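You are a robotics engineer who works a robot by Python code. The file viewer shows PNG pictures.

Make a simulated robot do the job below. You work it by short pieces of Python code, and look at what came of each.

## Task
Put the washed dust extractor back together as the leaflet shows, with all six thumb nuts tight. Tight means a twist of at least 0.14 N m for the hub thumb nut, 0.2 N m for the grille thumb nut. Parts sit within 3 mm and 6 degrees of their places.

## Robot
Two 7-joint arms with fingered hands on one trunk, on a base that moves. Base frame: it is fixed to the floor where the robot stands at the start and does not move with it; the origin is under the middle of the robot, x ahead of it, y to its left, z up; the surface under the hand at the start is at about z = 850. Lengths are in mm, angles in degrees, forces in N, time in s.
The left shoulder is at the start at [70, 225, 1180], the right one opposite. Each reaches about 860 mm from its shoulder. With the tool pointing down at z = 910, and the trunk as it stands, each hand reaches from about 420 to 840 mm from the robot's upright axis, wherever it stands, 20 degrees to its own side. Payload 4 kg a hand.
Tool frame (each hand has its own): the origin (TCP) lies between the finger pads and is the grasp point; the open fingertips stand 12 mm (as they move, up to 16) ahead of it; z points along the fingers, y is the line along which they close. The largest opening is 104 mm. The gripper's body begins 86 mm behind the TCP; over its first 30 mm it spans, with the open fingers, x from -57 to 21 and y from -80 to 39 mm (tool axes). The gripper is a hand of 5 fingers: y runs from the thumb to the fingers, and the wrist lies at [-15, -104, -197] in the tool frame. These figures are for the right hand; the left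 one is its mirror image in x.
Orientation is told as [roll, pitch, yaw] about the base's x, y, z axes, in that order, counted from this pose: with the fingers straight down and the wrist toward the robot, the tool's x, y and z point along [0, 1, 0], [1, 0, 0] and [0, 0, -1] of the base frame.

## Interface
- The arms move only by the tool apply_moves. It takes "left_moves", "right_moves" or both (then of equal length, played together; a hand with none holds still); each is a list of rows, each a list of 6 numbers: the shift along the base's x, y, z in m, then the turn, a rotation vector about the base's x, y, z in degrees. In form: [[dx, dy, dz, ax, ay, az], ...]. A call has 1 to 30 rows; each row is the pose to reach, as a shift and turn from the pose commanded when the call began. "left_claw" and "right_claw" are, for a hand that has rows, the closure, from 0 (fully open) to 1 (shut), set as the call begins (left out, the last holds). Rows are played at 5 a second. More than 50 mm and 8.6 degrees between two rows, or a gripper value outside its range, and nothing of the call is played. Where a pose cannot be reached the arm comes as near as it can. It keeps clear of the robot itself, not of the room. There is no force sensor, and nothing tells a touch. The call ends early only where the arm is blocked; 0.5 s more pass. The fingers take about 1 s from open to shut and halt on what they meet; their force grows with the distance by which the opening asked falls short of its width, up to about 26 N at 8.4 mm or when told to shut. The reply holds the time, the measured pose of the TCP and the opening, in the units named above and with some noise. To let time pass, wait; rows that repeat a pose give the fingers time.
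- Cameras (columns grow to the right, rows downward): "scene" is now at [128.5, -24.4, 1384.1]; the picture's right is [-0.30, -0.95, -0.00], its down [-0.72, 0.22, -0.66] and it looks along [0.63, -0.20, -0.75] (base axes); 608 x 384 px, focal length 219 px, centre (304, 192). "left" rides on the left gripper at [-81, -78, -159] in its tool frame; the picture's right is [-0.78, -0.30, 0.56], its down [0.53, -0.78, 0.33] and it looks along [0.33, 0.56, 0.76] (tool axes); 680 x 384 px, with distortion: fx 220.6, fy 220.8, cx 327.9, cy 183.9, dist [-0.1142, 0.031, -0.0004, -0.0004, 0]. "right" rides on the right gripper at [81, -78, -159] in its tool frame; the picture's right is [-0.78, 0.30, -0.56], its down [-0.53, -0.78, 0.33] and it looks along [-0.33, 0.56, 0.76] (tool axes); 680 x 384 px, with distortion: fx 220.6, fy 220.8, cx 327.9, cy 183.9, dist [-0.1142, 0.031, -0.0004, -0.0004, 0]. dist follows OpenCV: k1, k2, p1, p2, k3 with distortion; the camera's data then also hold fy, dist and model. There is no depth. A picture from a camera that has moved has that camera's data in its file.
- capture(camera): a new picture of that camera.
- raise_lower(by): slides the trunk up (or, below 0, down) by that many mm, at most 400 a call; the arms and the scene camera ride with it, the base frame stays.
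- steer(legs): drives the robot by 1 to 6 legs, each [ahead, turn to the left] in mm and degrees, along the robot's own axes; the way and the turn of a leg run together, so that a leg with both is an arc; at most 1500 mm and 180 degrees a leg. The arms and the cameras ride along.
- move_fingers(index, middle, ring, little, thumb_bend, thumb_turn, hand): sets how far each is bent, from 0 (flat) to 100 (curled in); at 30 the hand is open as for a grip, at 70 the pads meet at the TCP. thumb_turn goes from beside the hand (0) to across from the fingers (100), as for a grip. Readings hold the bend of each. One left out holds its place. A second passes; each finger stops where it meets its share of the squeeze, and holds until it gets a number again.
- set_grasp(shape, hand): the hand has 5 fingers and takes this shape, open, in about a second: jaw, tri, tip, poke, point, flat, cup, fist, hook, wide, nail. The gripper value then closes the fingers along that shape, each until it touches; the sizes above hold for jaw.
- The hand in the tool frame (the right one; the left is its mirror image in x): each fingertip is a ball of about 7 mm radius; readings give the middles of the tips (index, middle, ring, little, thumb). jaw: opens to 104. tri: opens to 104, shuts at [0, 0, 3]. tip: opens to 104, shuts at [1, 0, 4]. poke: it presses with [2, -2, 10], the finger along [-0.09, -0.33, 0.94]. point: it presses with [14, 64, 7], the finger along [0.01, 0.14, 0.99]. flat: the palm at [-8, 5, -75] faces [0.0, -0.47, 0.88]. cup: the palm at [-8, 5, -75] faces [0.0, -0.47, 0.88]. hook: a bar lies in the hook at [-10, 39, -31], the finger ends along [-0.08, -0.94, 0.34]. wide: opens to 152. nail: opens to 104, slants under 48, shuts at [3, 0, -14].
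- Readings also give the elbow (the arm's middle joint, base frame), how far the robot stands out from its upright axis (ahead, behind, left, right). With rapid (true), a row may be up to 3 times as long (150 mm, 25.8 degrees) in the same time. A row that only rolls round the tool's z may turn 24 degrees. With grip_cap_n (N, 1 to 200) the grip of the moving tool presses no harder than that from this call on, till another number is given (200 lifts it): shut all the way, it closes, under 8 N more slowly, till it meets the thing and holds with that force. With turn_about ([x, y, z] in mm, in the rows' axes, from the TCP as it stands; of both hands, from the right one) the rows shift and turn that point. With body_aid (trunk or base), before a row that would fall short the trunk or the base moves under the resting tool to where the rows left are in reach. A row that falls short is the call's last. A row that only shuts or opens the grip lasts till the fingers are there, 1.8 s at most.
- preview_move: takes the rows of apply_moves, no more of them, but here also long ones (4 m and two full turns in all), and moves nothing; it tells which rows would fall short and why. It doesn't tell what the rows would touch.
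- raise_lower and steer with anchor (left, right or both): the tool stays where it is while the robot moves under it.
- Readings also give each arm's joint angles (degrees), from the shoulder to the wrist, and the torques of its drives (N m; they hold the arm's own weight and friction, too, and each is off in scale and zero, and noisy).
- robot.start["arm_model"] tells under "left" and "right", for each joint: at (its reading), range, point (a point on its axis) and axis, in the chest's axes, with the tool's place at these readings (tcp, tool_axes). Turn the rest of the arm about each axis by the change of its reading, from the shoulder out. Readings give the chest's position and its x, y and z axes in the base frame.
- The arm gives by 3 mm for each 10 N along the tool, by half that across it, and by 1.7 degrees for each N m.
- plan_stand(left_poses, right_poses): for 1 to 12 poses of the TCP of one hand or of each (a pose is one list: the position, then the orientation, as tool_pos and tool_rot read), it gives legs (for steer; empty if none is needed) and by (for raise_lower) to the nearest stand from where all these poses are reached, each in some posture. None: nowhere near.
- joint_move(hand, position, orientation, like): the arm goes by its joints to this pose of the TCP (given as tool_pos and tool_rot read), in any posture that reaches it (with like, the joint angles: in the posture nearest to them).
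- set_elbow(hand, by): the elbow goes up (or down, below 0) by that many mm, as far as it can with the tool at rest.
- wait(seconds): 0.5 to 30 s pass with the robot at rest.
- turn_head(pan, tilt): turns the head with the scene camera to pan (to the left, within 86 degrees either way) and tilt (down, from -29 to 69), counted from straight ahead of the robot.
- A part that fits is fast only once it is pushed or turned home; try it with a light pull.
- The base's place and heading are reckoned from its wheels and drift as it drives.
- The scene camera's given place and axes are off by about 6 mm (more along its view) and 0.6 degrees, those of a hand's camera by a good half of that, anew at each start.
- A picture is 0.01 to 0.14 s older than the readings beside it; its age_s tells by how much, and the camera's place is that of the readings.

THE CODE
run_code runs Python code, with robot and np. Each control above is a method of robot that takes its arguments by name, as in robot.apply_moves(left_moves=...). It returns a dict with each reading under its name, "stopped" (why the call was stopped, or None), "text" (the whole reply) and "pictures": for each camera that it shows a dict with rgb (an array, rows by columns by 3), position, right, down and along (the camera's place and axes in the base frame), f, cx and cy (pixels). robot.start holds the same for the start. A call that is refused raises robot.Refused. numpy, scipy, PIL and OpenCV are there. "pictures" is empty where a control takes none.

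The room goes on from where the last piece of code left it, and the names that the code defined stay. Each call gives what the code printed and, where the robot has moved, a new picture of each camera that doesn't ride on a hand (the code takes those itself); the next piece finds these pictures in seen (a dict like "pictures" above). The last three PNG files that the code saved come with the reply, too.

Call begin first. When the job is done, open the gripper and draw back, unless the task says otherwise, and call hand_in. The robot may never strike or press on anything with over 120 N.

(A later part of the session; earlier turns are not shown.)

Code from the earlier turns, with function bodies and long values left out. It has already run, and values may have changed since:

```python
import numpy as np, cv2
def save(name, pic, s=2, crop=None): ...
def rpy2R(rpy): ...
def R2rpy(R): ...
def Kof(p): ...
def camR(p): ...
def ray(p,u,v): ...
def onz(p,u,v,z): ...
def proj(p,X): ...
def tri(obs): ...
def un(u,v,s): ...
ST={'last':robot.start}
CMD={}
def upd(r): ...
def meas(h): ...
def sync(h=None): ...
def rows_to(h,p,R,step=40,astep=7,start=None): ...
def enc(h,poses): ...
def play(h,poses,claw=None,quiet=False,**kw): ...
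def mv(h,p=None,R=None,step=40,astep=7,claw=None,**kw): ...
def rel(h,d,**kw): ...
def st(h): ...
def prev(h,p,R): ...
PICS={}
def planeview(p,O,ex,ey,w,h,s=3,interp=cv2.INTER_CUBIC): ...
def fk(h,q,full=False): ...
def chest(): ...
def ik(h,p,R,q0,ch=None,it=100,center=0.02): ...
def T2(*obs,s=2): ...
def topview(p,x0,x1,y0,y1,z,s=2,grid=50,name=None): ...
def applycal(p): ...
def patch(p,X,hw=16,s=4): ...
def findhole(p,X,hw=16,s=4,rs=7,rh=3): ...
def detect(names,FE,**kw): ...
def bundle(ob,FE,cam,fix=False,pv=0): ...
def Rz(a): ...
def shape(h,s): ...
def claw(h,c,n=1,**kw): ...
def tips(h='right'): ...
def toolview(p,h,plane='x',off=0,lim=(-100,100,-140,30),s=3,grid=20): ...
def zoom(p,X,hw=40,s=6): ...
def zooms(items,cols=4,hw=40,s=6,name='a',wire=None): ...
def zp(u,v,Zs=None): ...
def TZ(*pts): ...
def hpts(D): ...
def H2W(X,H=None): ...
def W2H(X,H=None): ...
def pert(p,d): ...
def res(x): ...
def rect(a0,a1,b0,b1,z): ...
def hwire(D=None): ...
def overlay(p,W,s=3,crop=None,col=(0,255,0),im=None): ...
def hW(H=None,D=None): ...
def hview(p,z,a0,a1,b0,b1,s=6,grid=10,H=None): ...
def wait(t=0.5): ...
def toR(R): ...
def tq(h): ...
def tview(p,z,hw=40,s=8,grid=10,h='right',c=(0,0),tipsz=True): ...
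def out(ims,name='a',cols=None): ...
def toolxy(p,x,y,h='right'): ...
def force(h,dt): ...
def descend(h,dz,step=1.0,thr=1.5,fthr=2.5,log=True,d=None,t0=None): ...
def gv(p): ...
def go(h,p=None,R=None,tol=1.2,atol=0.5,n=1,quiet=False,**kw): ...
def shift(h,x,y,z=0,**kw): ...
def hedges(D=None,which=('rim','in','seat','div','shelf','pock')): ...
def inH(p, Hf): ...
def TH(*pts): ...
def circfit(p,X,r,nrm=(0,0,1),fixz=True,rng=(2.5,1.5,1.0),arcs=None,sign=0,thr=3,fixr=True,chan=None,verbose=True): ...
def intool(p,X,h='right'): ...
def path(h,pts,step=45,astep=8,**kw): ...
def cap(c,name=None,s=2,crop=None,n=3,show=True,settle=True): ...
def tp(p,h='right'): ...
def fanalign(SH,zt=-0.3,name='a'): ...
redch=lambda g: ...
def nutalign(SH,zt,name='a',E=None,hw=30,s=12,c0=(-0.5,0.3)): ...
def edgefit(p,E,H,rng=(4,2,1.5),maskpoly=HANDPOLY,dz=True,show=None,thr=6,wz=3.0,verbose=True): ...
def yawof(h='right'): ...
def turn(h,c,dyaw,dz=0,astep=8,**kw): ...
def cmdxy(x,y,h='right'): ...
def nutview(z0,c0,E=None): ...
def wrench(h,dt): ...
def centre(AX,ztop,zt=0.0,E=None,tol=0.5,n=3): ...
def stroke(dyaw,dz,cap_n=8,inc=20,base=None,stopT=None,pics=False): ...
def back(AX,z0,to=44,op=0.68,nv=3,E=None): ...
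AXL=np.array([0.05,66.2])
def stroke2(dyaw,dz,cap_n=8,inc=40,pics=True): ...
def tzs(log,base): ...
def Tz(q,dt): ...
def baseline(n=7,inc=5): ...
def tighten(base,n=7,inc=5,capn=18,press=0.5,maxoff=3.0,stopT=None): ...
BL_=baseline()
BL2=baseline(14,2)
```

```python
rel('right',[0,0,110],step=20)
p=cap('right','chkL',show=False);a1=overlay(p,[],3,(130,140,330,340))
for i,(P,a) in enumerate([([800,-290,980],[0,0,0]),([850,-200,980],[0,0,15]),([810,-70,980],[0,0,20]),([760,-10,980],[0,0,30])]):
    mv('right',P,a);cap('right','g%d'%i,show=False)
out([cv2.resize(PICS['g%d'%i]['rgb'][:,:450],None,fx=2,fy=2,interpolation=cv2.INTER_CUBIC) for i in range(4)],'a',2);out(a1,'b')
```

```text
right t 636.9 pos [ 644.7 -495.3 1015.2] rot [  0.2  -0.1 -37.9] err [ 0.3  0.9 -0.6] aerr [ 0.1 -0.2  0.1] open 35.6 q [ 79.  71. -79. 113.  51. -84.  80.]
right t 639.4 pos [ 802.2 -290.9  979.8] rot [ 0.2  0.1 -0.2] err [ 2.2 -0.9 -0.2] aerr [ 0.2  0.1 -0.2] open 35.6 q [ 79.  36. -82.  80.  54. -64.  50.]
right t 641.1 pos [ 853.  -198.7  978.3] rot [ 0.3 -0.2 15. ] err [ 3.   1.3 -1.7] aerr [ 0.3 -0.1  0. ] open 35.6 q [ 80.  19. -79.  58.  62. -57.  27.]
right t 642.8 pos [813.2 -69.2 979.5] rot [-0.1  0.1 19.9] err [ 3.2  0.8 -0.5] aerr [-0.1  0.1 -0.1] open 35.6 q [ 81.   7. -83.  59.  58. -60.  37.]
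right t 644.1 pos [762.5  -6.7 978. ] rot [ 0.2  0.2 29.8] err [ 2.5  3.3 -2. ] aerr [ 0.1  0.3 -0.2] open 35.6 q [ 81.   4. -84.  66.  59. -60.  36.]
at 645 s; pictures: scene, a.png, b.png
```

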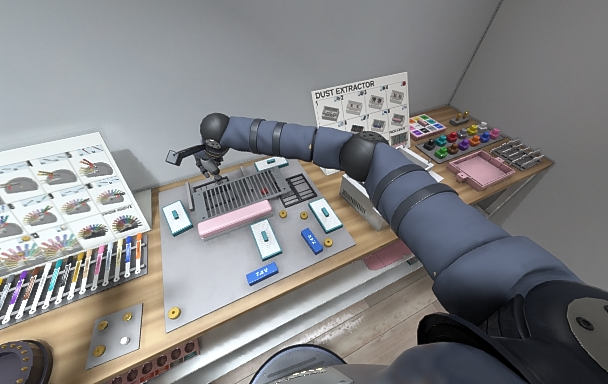

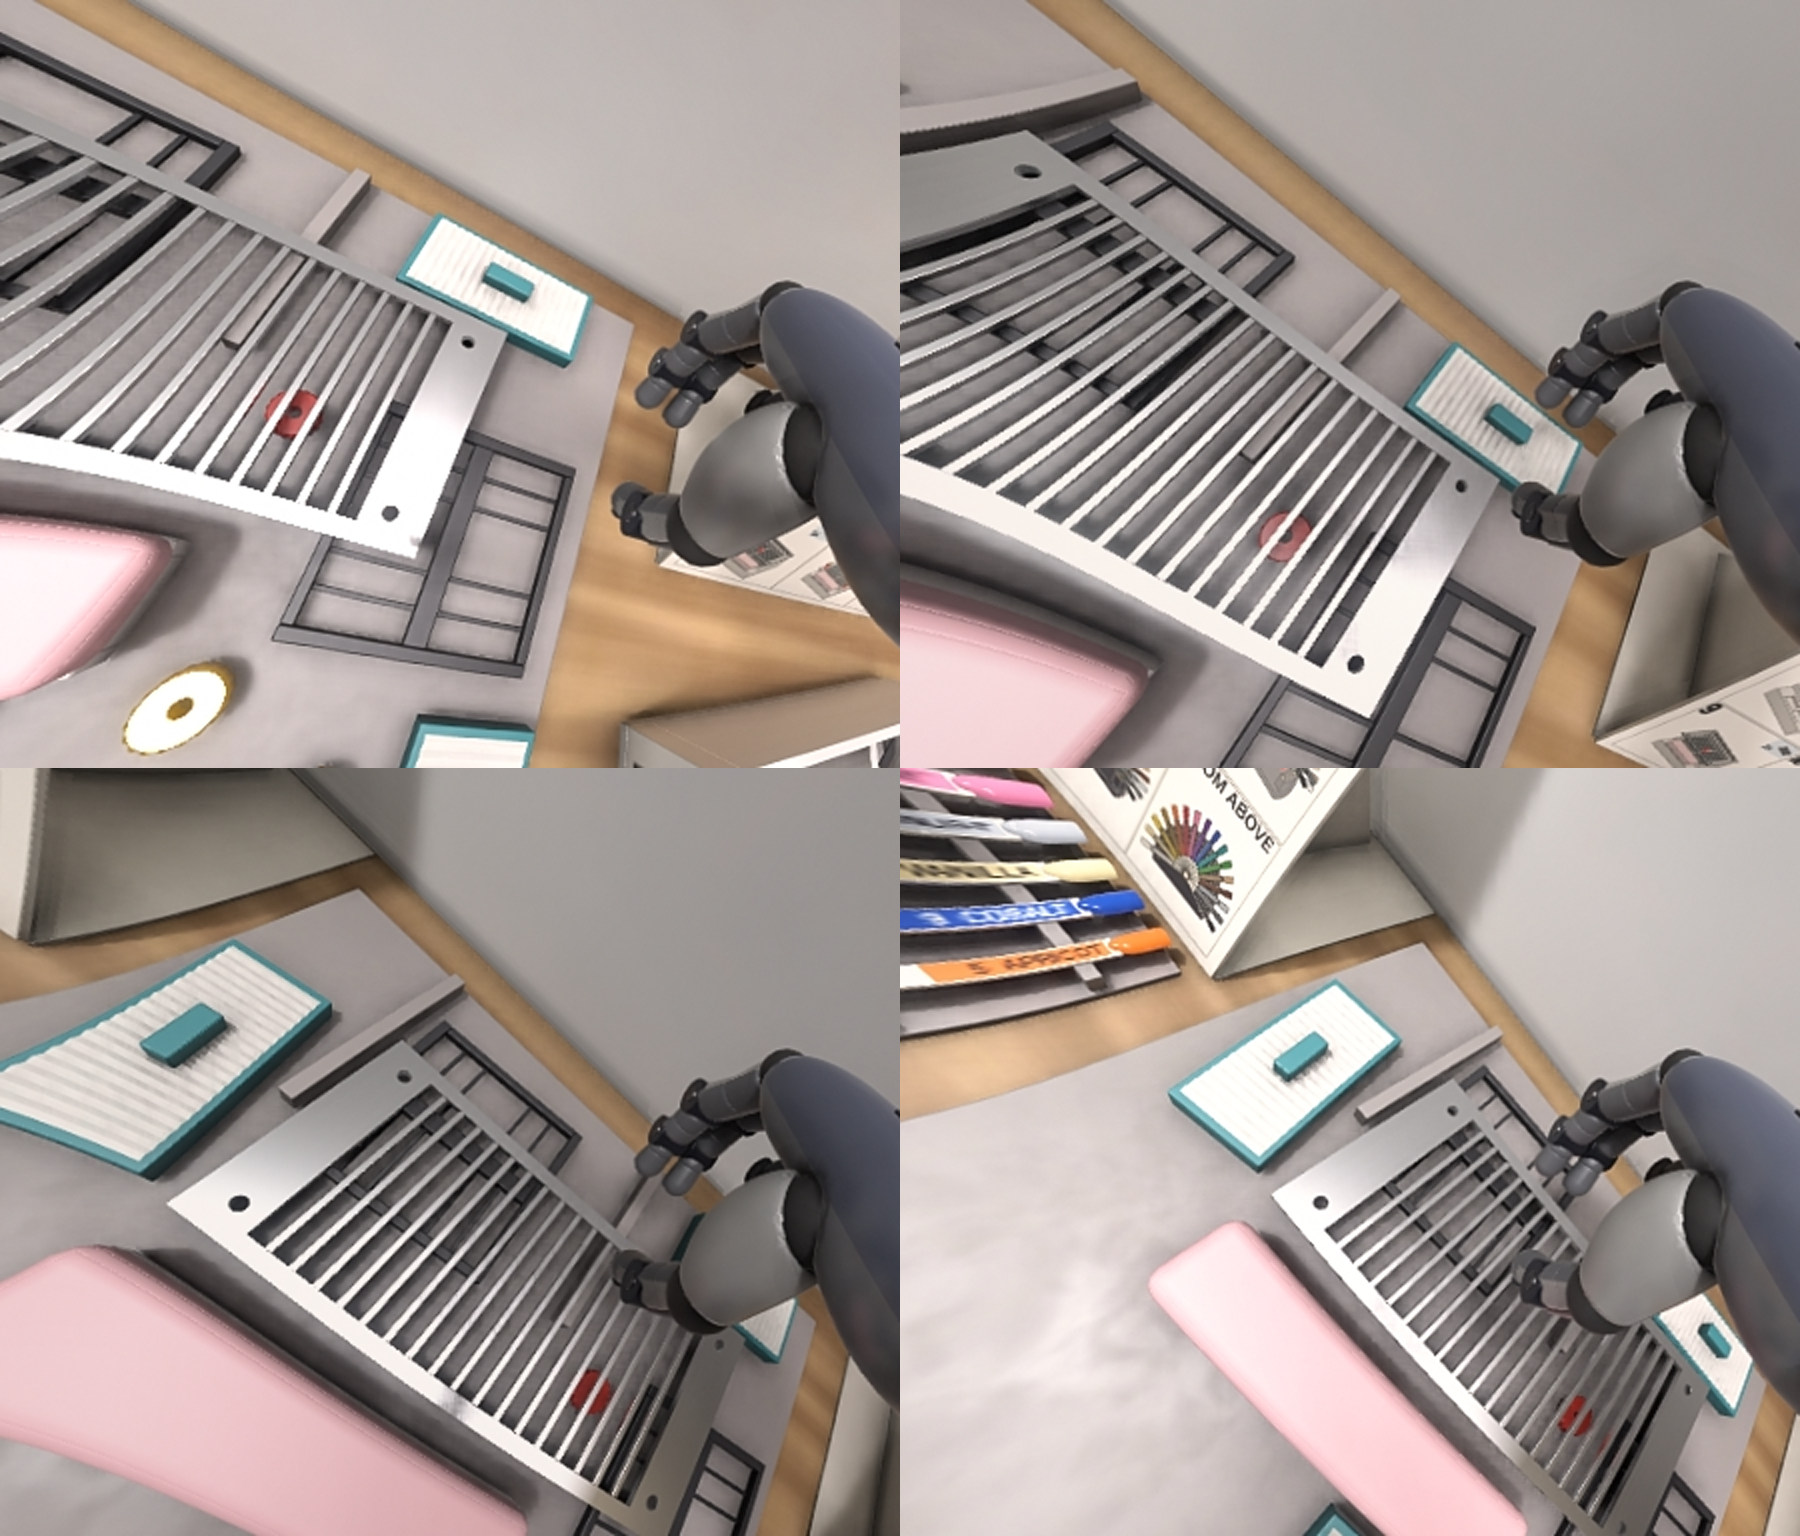

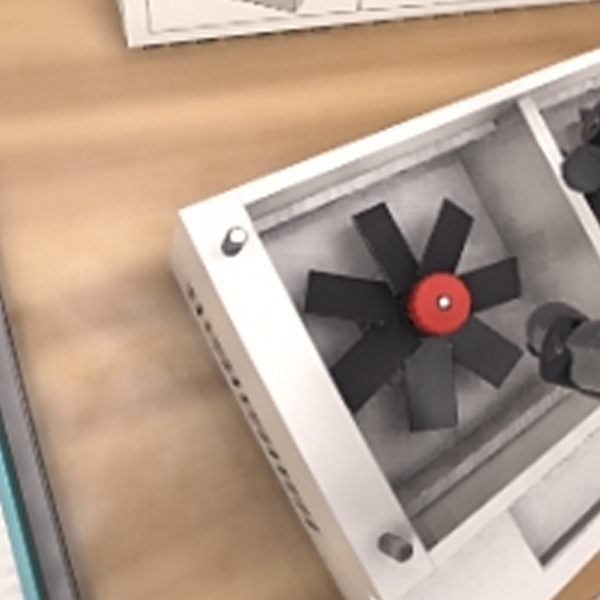

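```python
def G(*pts):
    return tri([(PICS['g%d'%((u>=900)+2*(v>=768))],*un(u%900,v%768,2)) for u,v in pts])
GC={}
for k,pts in dict(FR=[(416,556),(1368,717)],BR=[(505,332),(1499,481)],FL=[(167,1203),(1272,1194)],BL=[(1026,130),(403,1040),(1458,1079)],hFR=[(389,513),(1356,664),(651,1502)],hBR=[(468,342),(1461,486),(718,1344)],hFL=[(239,1203),(1320,1202)],hBL=[(1027,171),(404,1076),(1452,1110)],rRfar=[(362,172),(1393,292)],rRnear=[(231,340),(1249,453)],rLnear=[(287,1088),(1360,1110)],rLfar=[(458,977),(1497,1028),(1125,72)],gdA_BR=[(239,150),(1294,256),(580,1136)],gdA_BL=[(1109,122),(446,1021),(1490,1064)],gdB_BR=[(575,470),(1535,626),(763,1465)]).items():
    X,e=G(*pts);GC[k]=X;print(k,X,e)
print('width',np.linalg.norm(GC['FR']-GC['BR']),np.linalg.norm(GC['FL']-GC['BL']),'len',np.linalg.norm(GC['FR']-GC['FL']),np.linalg.norm(GC['BR']-GC['BL']))
out([topview(PICS['g0'],640,960,-330,-60,877,3,20),topview(PICS['g3'],600,920,-140,200,877,3,20)],'a',2)
zooms([('c2',[655,60,880]),('c3',[655,60,880]),('c4',[655,60,880]),('c8',[655,60,880]),('c0',[690,-140,880]),('c1',[690,-140,880]),('c2',[690,-140,880]),('c7',[690,-140,880])],cols=4,hw=40,s=6,name='b')
```

```text
FR [ 730.9 -237.8  880.1] [0.9, 0.9]
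BR [ 864.9 -216.7  887.5] [0.0, 0.0]
FL [688.6  70.4 878.6] [0.1, 0.1]
BL [822.5  87.5 880.1] [1.1, 1.6, 1.4]
hFR [ 744.9 -216.1  879.9] [0.3, 0.4, 0.7]
hBR [ 849.7 -201.5  879. ] [0.0, 0.7, 0.7]
hFL [707.3  55.3 876.9] [0.0, 0.0]
hBL [809.6  70.2 875.4] [0.3, 0.5, 0.3]
rRfar [917.4 -82.3 868.6] [0.5, 0.5]
rRnear [ 785.2 -104.4  869.3] [0.5, 0.5]
rLnear [756.2  96.1 871.7] [0.8, 0.8]
rLfar [884.  114.7 875.3] [0.1, 0.4, 0.4]
gdA_BR [886.8 -24.4 860.2] [0.9, 0.4, 0.7]
gdA_BL [857.   89.5 874.1] [1.4, 1.6, 2.0]
gdB_BR [ 818.9 -304.1  860.9] [0.4, 0.3, 0.2]
width 135.8046874407404 135.03432524567737 len 311.1851413219287 307.13723441937793
at 645 s; pictures: b.png
```

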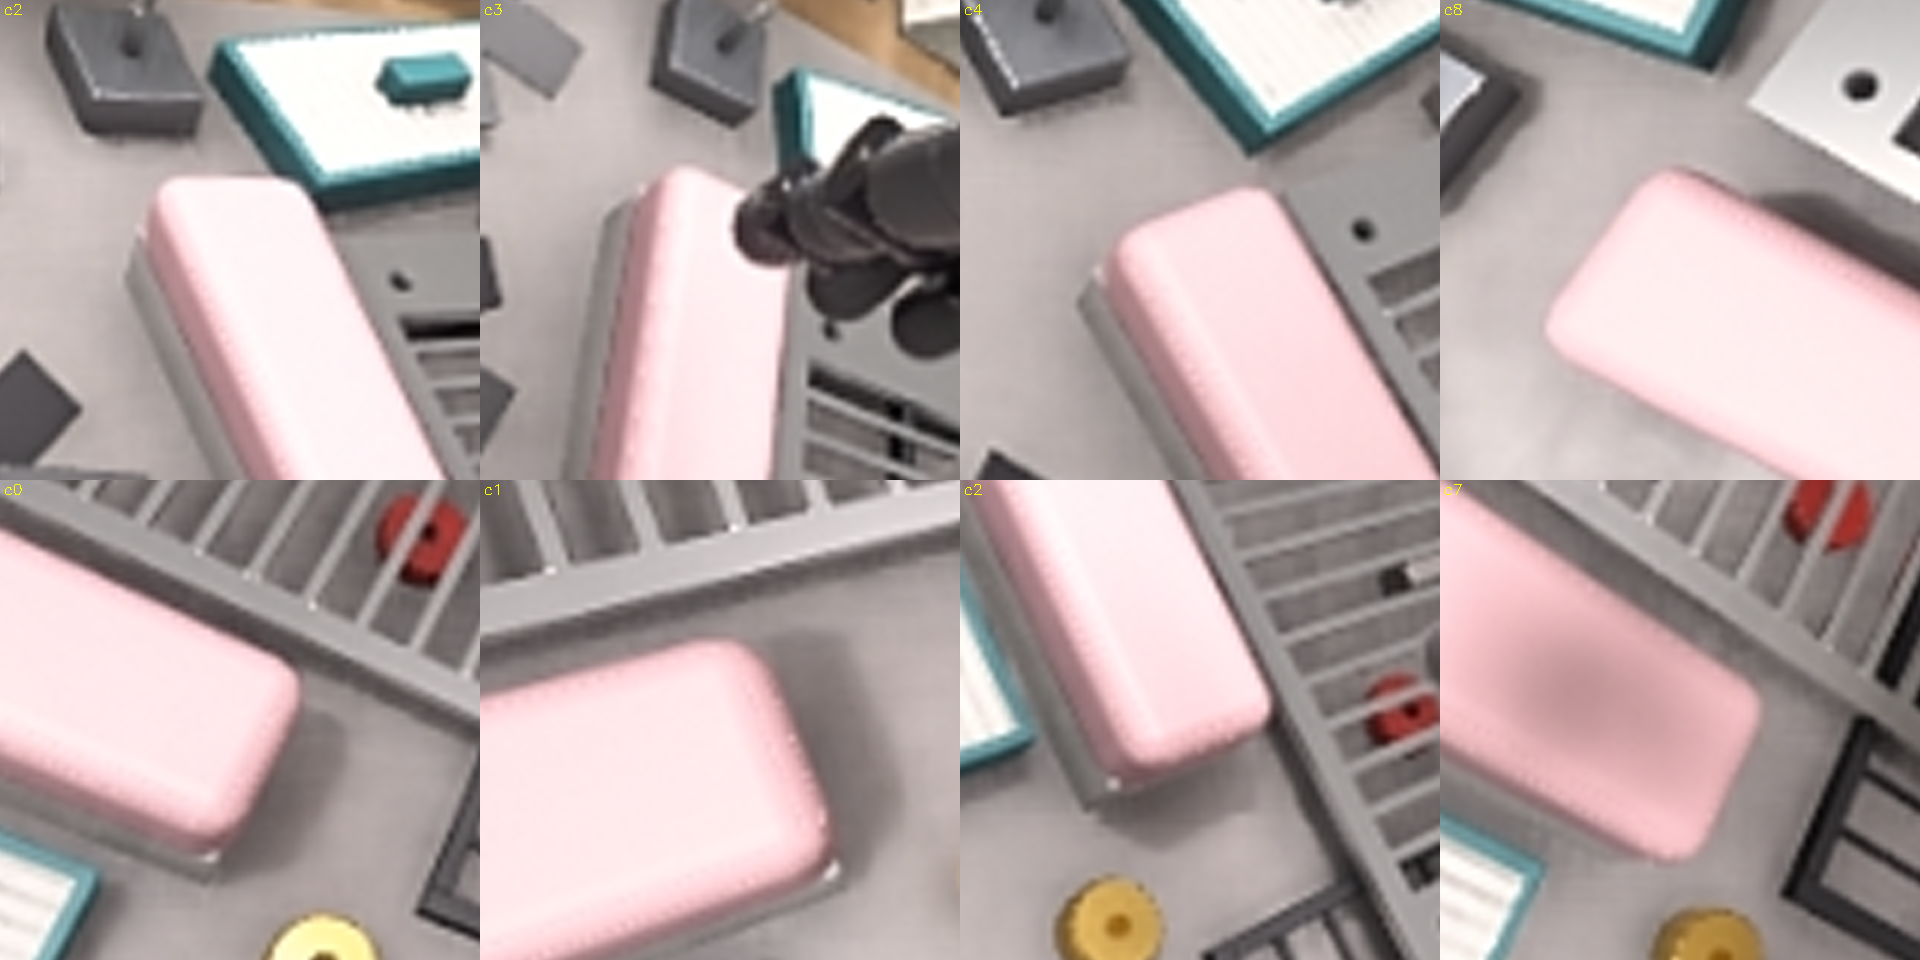

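```python
print('rest FL',TZ((125,278),(1077,297)),onz(*zp(125,278),860),onz(*zp(1077,297),860));print('rest FR',TZ((208,882),(1090,810)),onz(*zp(208,882),860),onz(*zp(1090,810),860))
print('top of base FR',TZ((212,858),(1115,783),(832,875)))
path('right',[([700,-100,1100],[0,0,15]),([560,-200,1130],[0,0,0])])
mv('left',[620,60,1090],[-90,0,0]); mv('right',[545,-90,1130],[0,0,0])
shape('right','wide');row=[]
for c in [0,0.1,0.2]:
    claw('right',c,3,grip_cap_n=200);tips()
    p=cap('left');row.append(toolview(p,'right',lim=(-110,110,-140,30),s=3))
out(row)
```

```text
rest FL (array([626.6,  59.6, 859.9]), [0.3, 0.3]) [626.3  59.4 860. ] [626.8  59.6 860. ]
rest FR (array([ 659.1, -154.1,  861.8]), [0.1, 0.1]) [ 659.6 -153.9  860. ] [ 660.  -153.8  860. ]
top of base FR (array([ 656.2, -153.5,  886.1]), [0.8, 0.4, 1.0])
right t 646.7 pos [ 563.8 -197.8 1128.4] rot [ 0.2 -0.2 -0.1] err [ 3.8  2.2 -1.6] aerr [ 0.2 -0.2 -0.1] open 35.6 q [  96.   39.  -75.  129.   68. -100.   85.]
left t 649.8 pos [ 620.9   59.6 1088.1] rot [-90.1   0.   -0.2] err [ 0.9 -0.4 -1.9] aerr [-0.1  0.  -0.2] open 103.5 q [ 21.  66. -36. 113. 165. -18. -11.]
right t 650.9 pos [ 545.4  -91.1 1130. ] rot [ 0.  -0.2 -0.1] err [ 0.4 -1.1  0. ] aerr [-0.  -0.2 -0.1] open 35.6 q [ 103.   18.  -82.  120.   70. -101.   99.]
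wide open 151.8 bend [14.0, 16.0, 13.0, 0.0, 0.0, 100.0] tips [[5.8, 81.8, -14.1], [-11.3, 82.4, -13.4], [-27.9, 83.1, -17.2], [-45.8, 76.9, -36.4], [0.0, -83.9, -15.2]]
wide open 139.3 bend [21.0, 21.0, 19.0, 12.0, 0.0, 100.0] tips [[5.9, 74.1, -7.7], [-12.3, 75.2, -5.9], [-27.9, 75.7, -10.8], [-43.4, 68.8, -28.8], [-0.8, -75.0, -7.1]]
wide open 120.0 bend [26.0, 25.0, 24.0, 19.0, 3.0, 98.0] tips [[6.2, 67.2, -2.2], [-11.3, 68.1, -0.7], [-26.8, 67.3, -5.0], [-43.3, 64.7, -24.9], [1.4, -68.3, -2.5]]
at 657 s; pictures: scene, a.png
```

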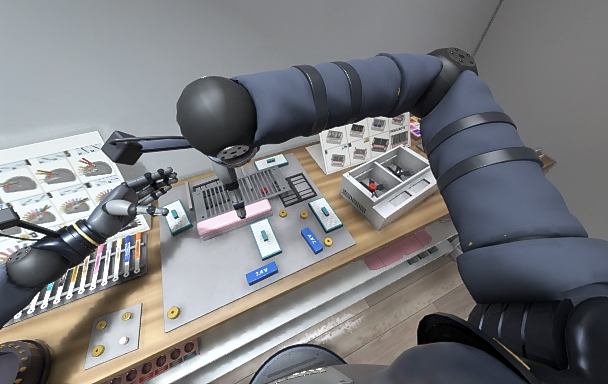

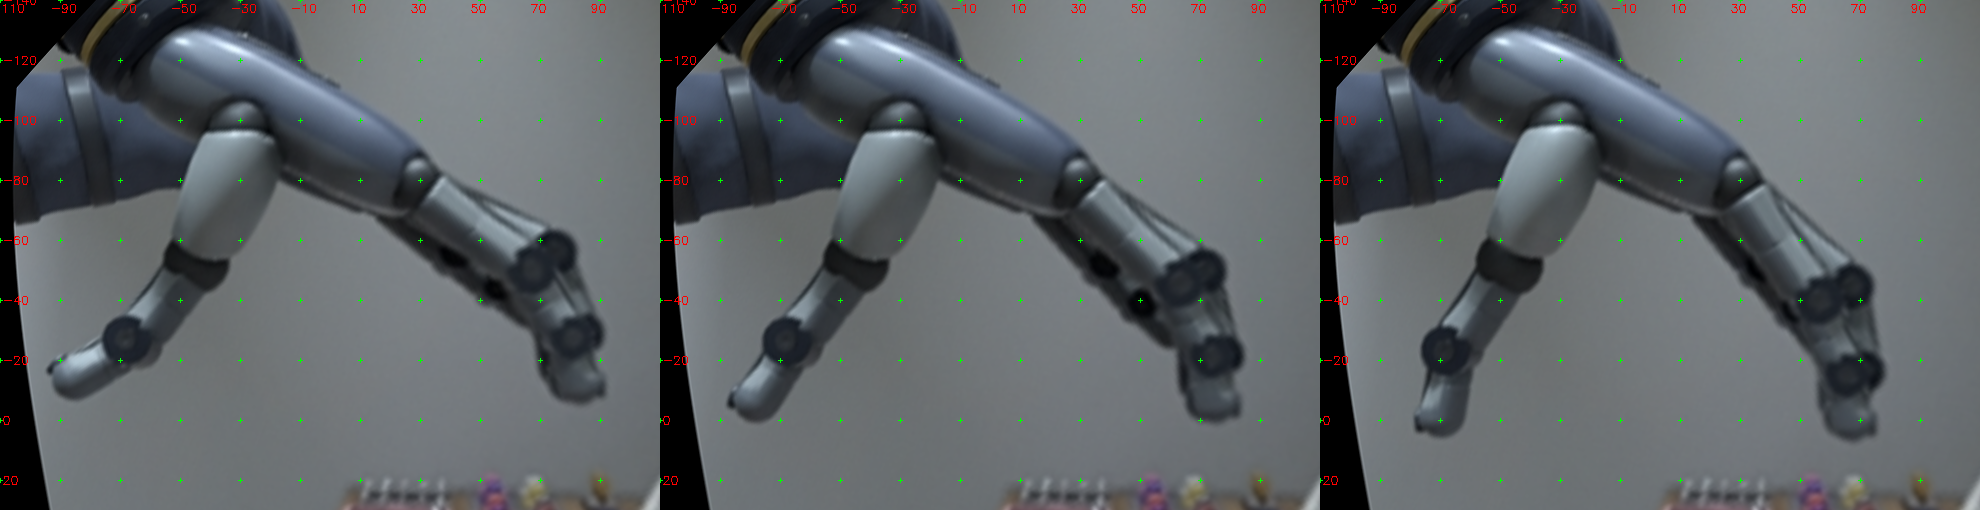

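```python
def fing(h='right',**kw):
    r=upd(robot.move_fingers(hand=h,**kw)); return r
row=[]
for f,t in [(0,0),(6,10),(12,18),(18,25),(12,30),(20,4)]:
    fing(index=f,middle=f,ring=f,little=f,thumb_bend=t,thumb_turn=100);tips()
    p=cap('left');row.append(toolview(p,'right',lim=(-100,120,-140,30),s=3))
out(row,'a',3)
```

```text
fingers open 159.1 bend [1.0, 9.0, 0.0, 0.0, 1.0, 96.0] tips [[11.3, 94.4, -22.3], [-10.0, 94.7, -10.9], [-32.7, 97.5, -23.4], [-54.2, 75.7, -36.7], [2.4, -78.6, -8.2]]
fingers open 151.1 bend [6.0, 6.0, 5.0, 6.0, 14.0, 99.0] tips [[10.3, 90.4, -18.9], [-10.9, 97.6, -11.4], [-32.1, 91.8, -17.7], [-52.1, 73.2, -32.2], [0.5, -75.5, -6.3]]
fingers open 137.5 bend [13.0, 12.0, 12.0, 11.0, 18.0, 100.0] tips [[9.5, 82.2, -10.8], [-9.7, 88.3, -6.2], [-30.1, 83.2, -11.2], [-48.8, 70.2, -28.9], [0.8, -69.0, -2.8]]
fingers open 123.9 bend [18.0, 18.0, 18.0, 18.0, 24.0, 98.0] tips [[8.1, 74.4, -6.7], [-9.6, 80.0, -0.3], [-29.0, 75.9, -7.0], [-47.1, 65.7, -25.3], [0.0, -63.9, 0.1]]
fingers open 128.8 bend [12.0, 12.0, 12.0, 12.0, 33.0, 100.0] tips [[9.1, 83.8, -10.7], [-9.9, 88.2, -5.2], [-29.7, 83.9, -11.1], [-49.2, 69.2, -29.0], [0.3, -60.1, 0.7]]
fingers open 134.7 bend [19.0, 20.0, 19.0, 19.0, 0.0, 100.0] tips [[7.0, 72.9, -3.6], [-10.1, 75.7, 0.8], [-29.0, 74.6, -6.2], [-47.3, 65.0, -24.6], [2.4, -77.4, -7.5]]
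at 666 s; pictures: scene, a.png
```

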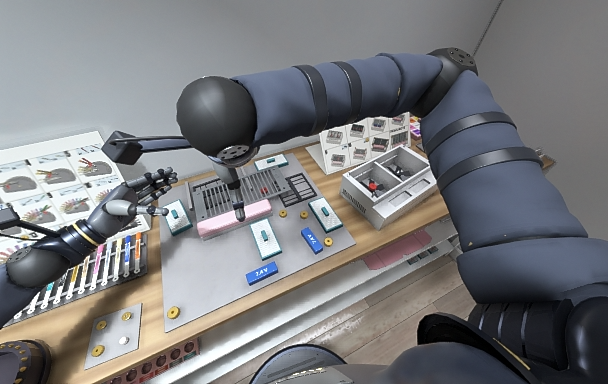

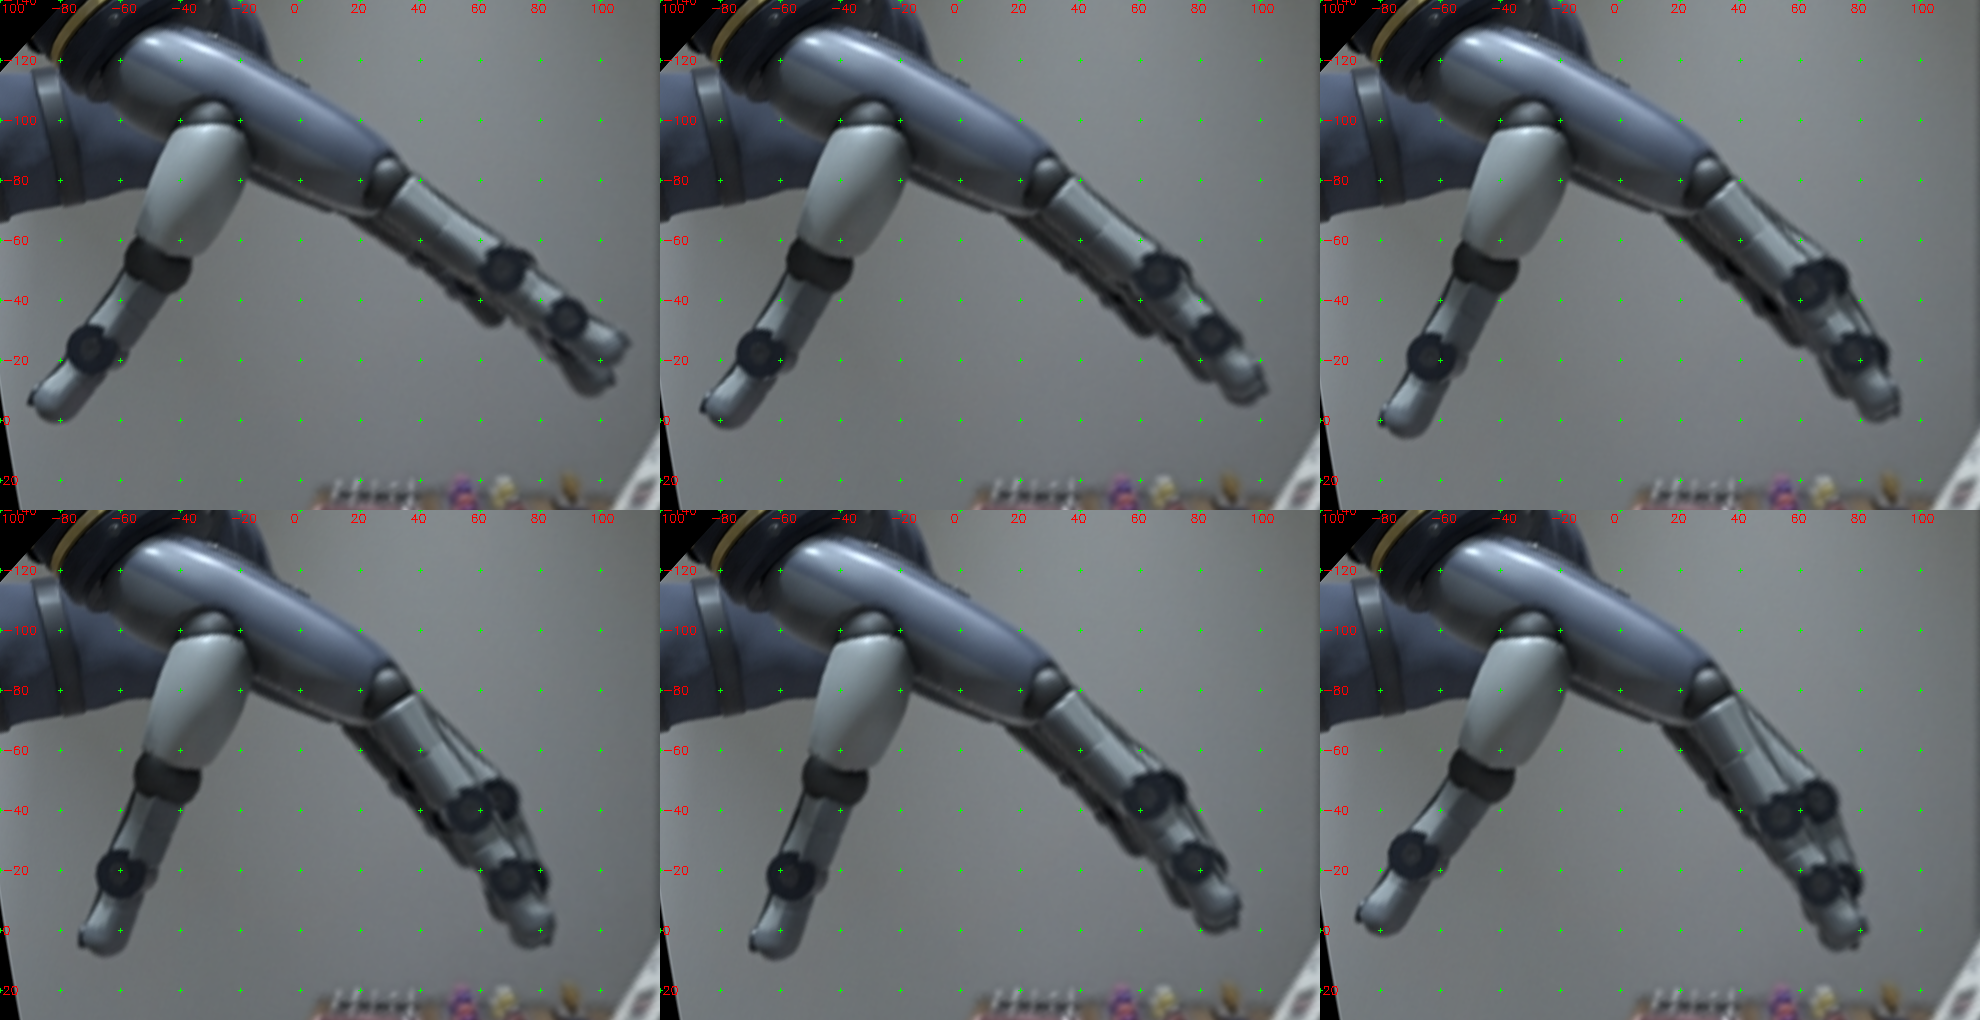

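```python
shape('right','jaw');claw('right',0.35,2)
mv('right',[600,-200,1100],[0,0,10]);mv('left',[480,300,1180],[0,0,0])
def boxw(c,yaw,la,lb,z0,z1):
    R=Rz(yaw);W=[]
    for z in(z0,z1): W+=[(R@a+[c[0],c[1],0],R@b+[c[0],c[1],0]) for a,b in rect(-la/2,la/2,-lb/2,lb/2,z)]
    for sa in(1,-1):
        for sb in(1,-1): W.append((R@[sa*la/2,sb*lb/2,z0]+[c[0],c[1],0],R@[sa*la/2,sb*lb/2,z1]+[c[0],c[1],0]))
    return W
for i,(P,a) in enumerate([([600,-110,950],[0,0,10]),([700,-230,950],[0,0,40]),([720,-120,950],[0,0,10])]):
    mv('right',P,a,quiet=True);cap('right','e%d'%i,show=False)
HRc=np.array([643.15,-47.2])+23*np.array([0.988,0.154])
W=boxw(HRc,8.87,46,216,860,880)+boxw(HRc,8.87,46,216,880,900)
zooms([('e0',[640,50,880]),('e1',[680,-140,880]),('e1',[640,50,880]),('e2',[680,-140,880]),('g1',[690,-140,880]),('g2',[660,50,880])],cols=3,hw=55,s=6,wire=W)
```

```text
right t 669.5 pos [ 602.2 -199.1 1097.8] rot [ 0.1  0.1 10.1] err [ 2.2  0.9 -2.2] aerr [0.1 0.1 0.1] open 68.2 q [ 96.  42. -83. 124.  65. -84.  71.]
left t 672.7 pos [ 480.8  298.7 1180.9] rot [-0.1  0.  -0.1] err [ 0.8 -1.3  0.9] aerr [-0.1  0.  -0.1] open 103.5 q [ 39. 130. -27. 130. 112. -49.  22.]
at 679 s; pictures: scene, a.png
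```

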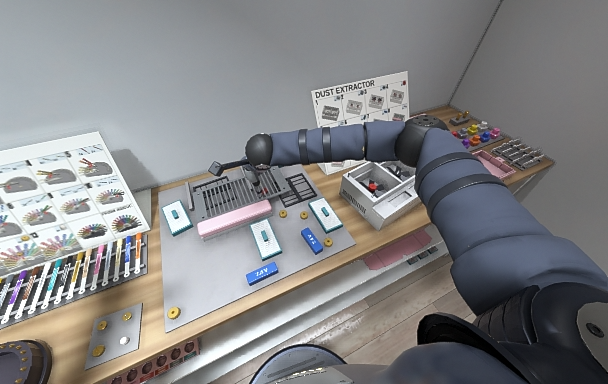

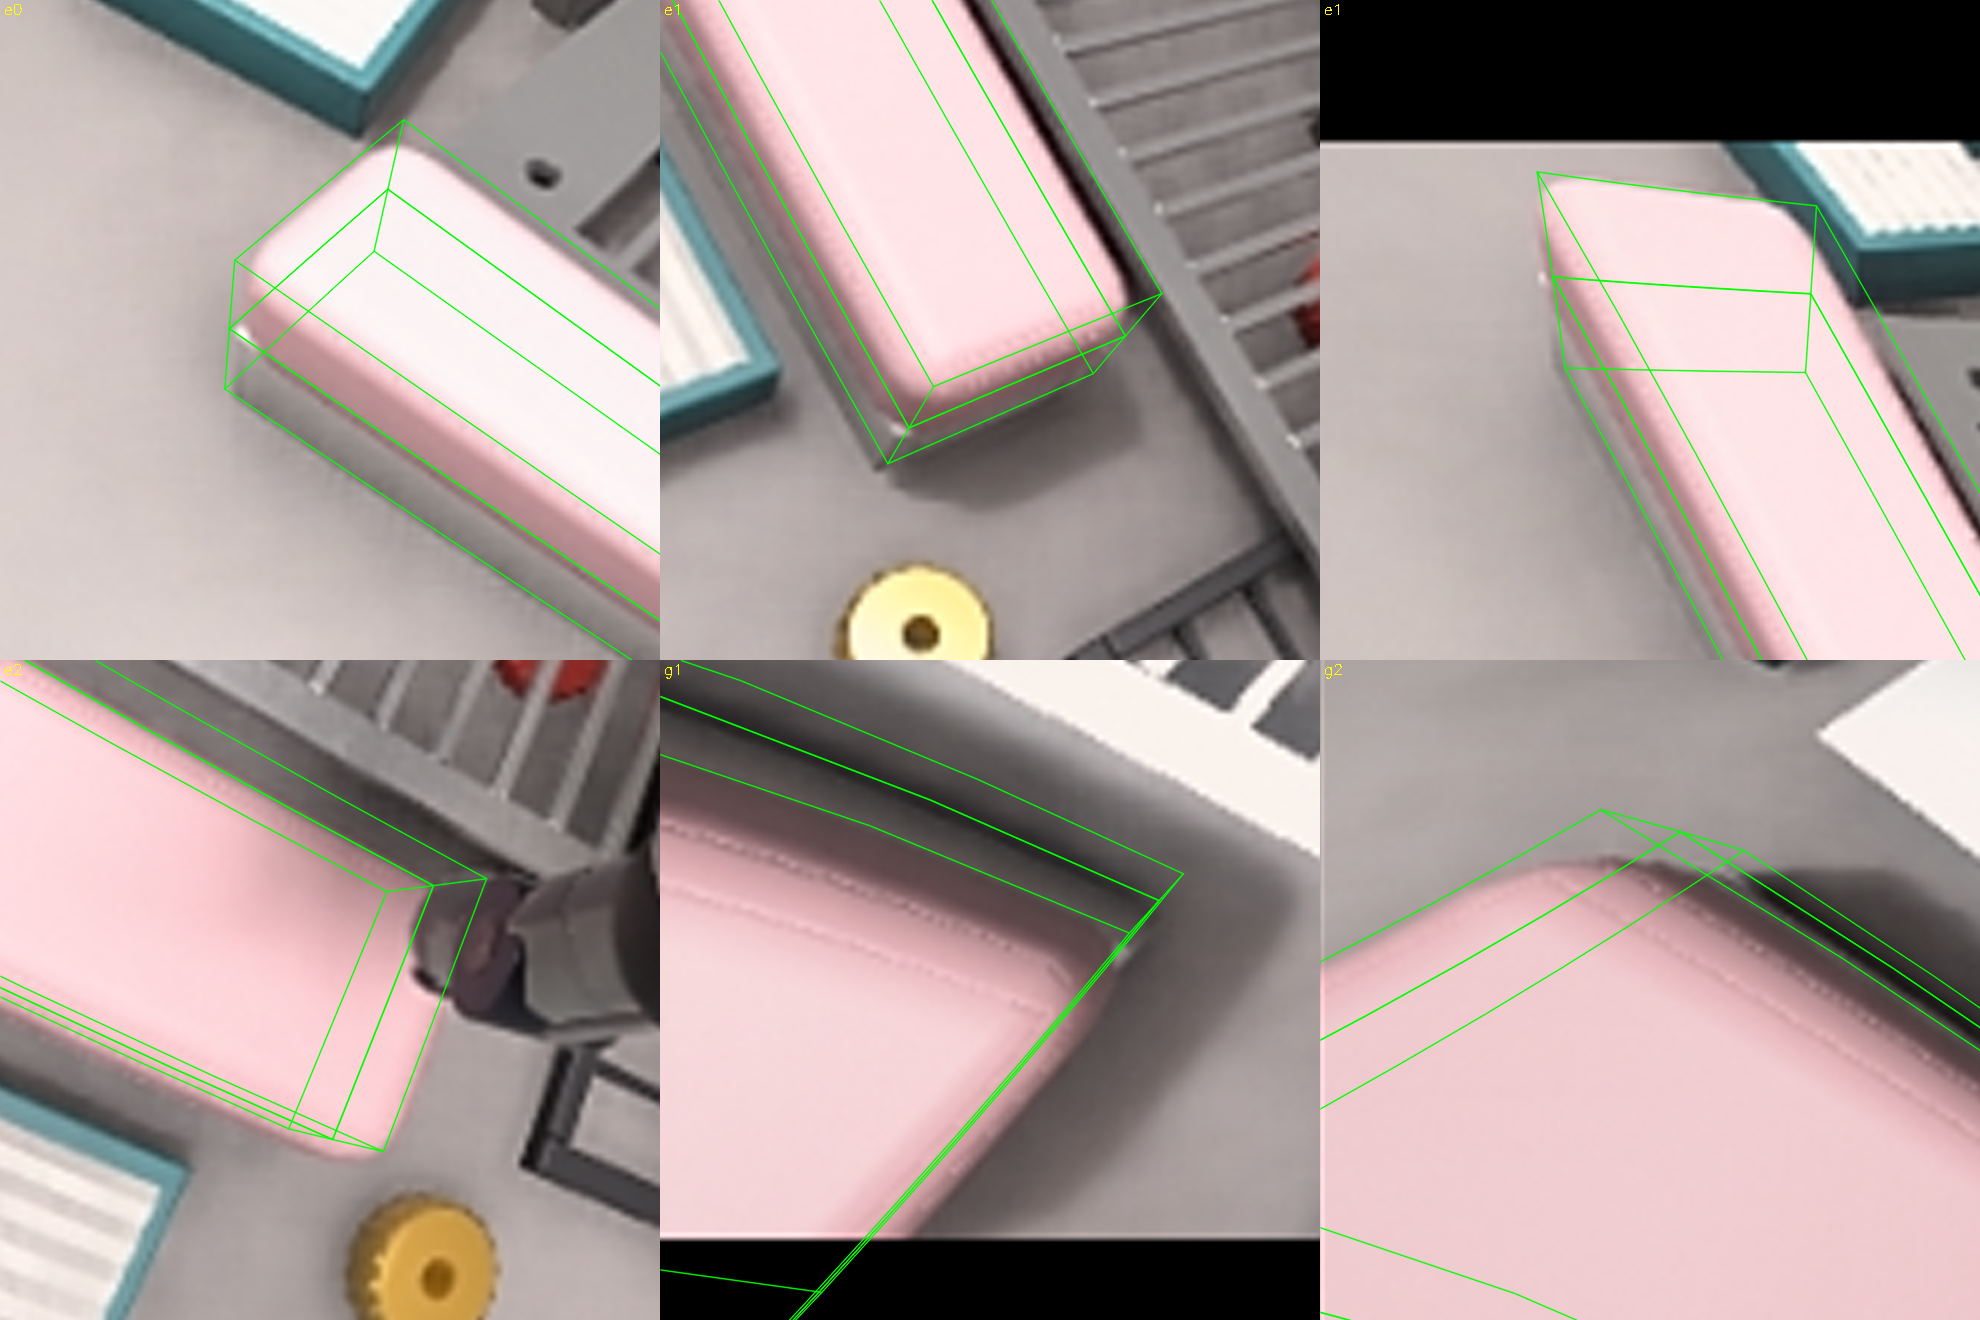

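```python
HRc=np.array([663.5,-44.0]);ex=rpy2R([0,0,8.9])[:2,0]
mv('right',[*(HRc+6*ex),940],[0,0,8.9],claw=0.48,quiet=True)
go('right',[*(HRc+6*ex),918],[0,0,8.9],step=12);tips()
p=cap('right','b',2);out([tview(p,897,120,4,grid=20),tview(p,880,120,4,grid=20)])
```

```text
right t 681.7 pos [663.6 -37.6 919. ] rot [ 0.3 -0.2  9. ] err [1.  0.5 1. ] aerr [ 0.3 -0.2  0.1] open 53.2 q [ 81.  11. -99.  93.  42. -72.  84.]
jaw open 53.2 bend [49.0, 49.0, 49.0, 49.0, 50.0, 100.0] tips [[6.1, 34.0, 4.6], [-11.6, 33.7, 4.5], [-26.6, 33.7, 0.3], [-41.5, 35.8, -12.2], [0.2, -34.7, 3.0]]
at 682 s; pictures: scene, b.png, a.png
```

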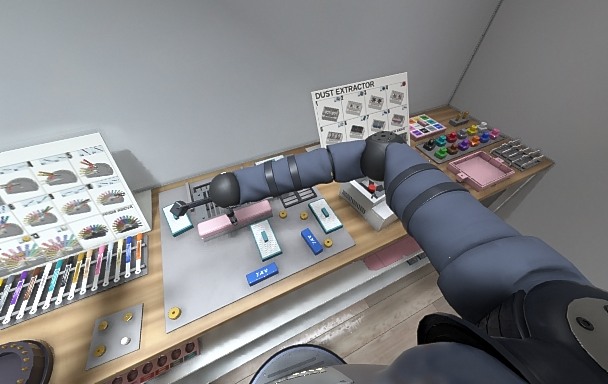

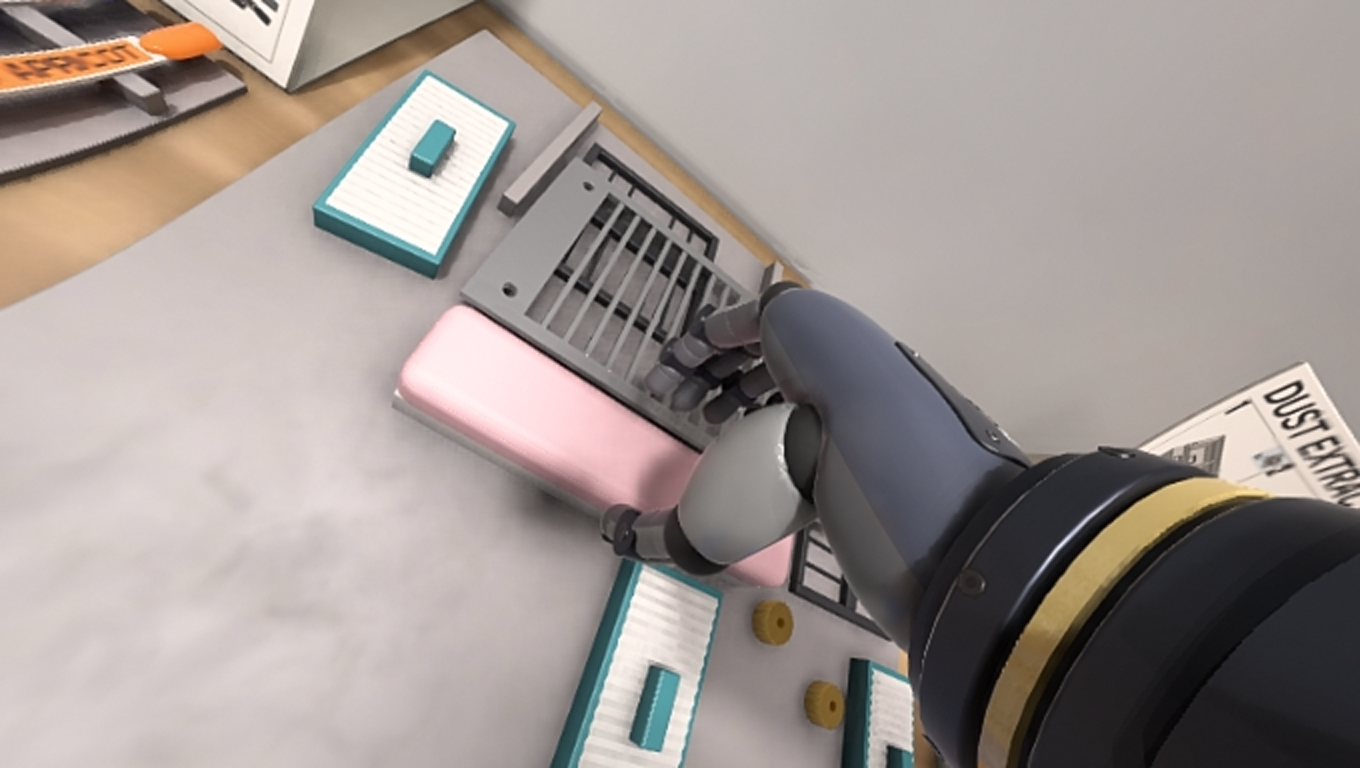

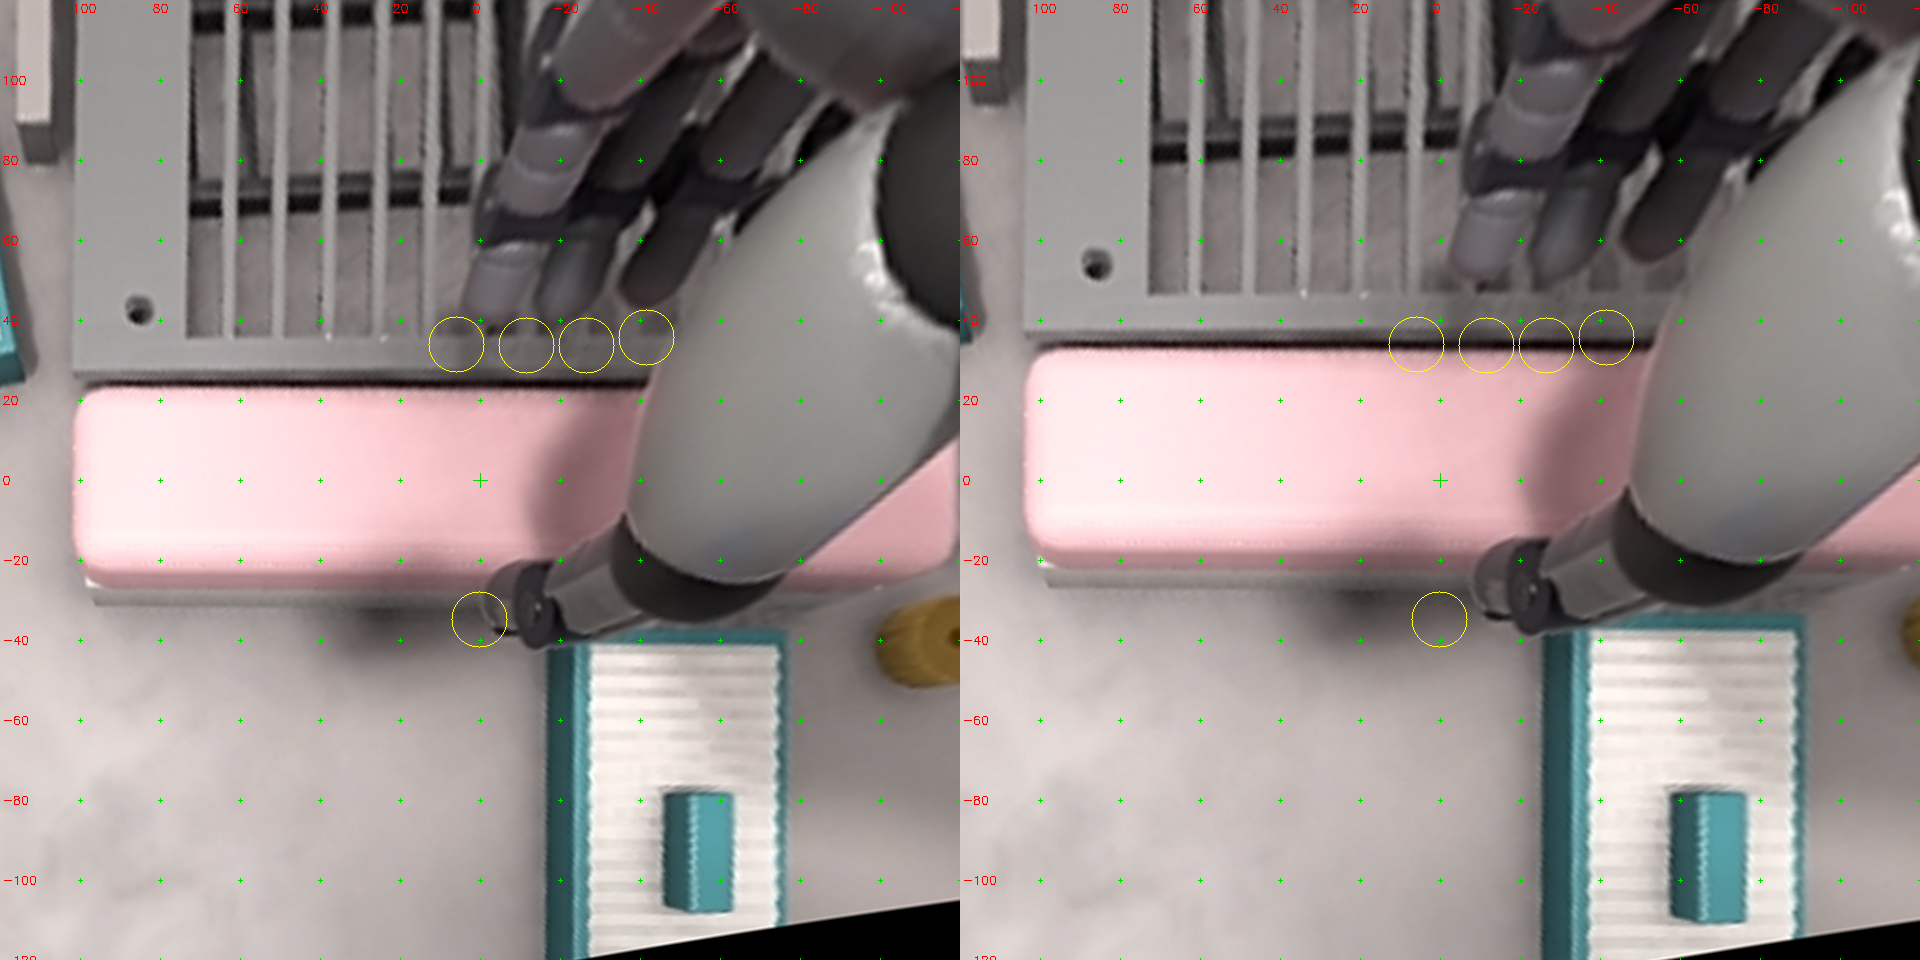

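```python
shift('right',-2,0,-16,step=8,quiet=True)
dz=meas('right')[0][2]-890;descend('right',dz,dz/4,thr=2.5,fthr=2.5,log=False);st('right')
t0=tq('right');claw('right',1.0,3,grip_cap_n=10);tips();zg=CMD['right'][0][2]
p=cap('right');rel('right',[0,0,12],step=4);p2=cap('right');tips()
out([tview(p,897,120,4,grid=20),tview(p2,897+tp(p2)[2]-tp(p)[2],120,4,grid=20)])
```

```text
right t 685.4 pos [663.6 -37.9 890. ] rot [ 0.3 -0.2  9. ] err [ 0.7  2.1 -1.2] aerr [ 0.3 -0.2  0.1] open 53.2 q [  79.   10. -101.   91.   40.  -70.   85.]
jaw open 39.6 bend [55.0, 55.0, 56.0, 58.0, 55.0, 100.0] tips [[4.8, 26.4, 3.8], [-10.5, 27.1, 4.0], [-28.2, 25.8, -0.4], [-43.2, 25.2, -11.7], [1.2, -28.5, 2.7]]
right t 688.3 pos [662.2 -39.5 903.3] rot [ 0.3 -0.2  9. ] err [-0.7  0.5  0.1] aerr [ 0.3 -0.2  0.1] open 38.3 q [  80.   11. -100.   92.   41.  -71.   85.]
jaw open 38.3 bend [55.0, 55.0, 56.0, 58.0, 54.0, 100.0] tips [[4.8, 26.4, 3.8], [-10.5, 27.1, 4.0], [-28.2, 25.8, -0.4], [-41.9, 25.0, -12.3], [-0.8, -30.2, 3.7]]
at 689 s; pictures: scene, a.png
```

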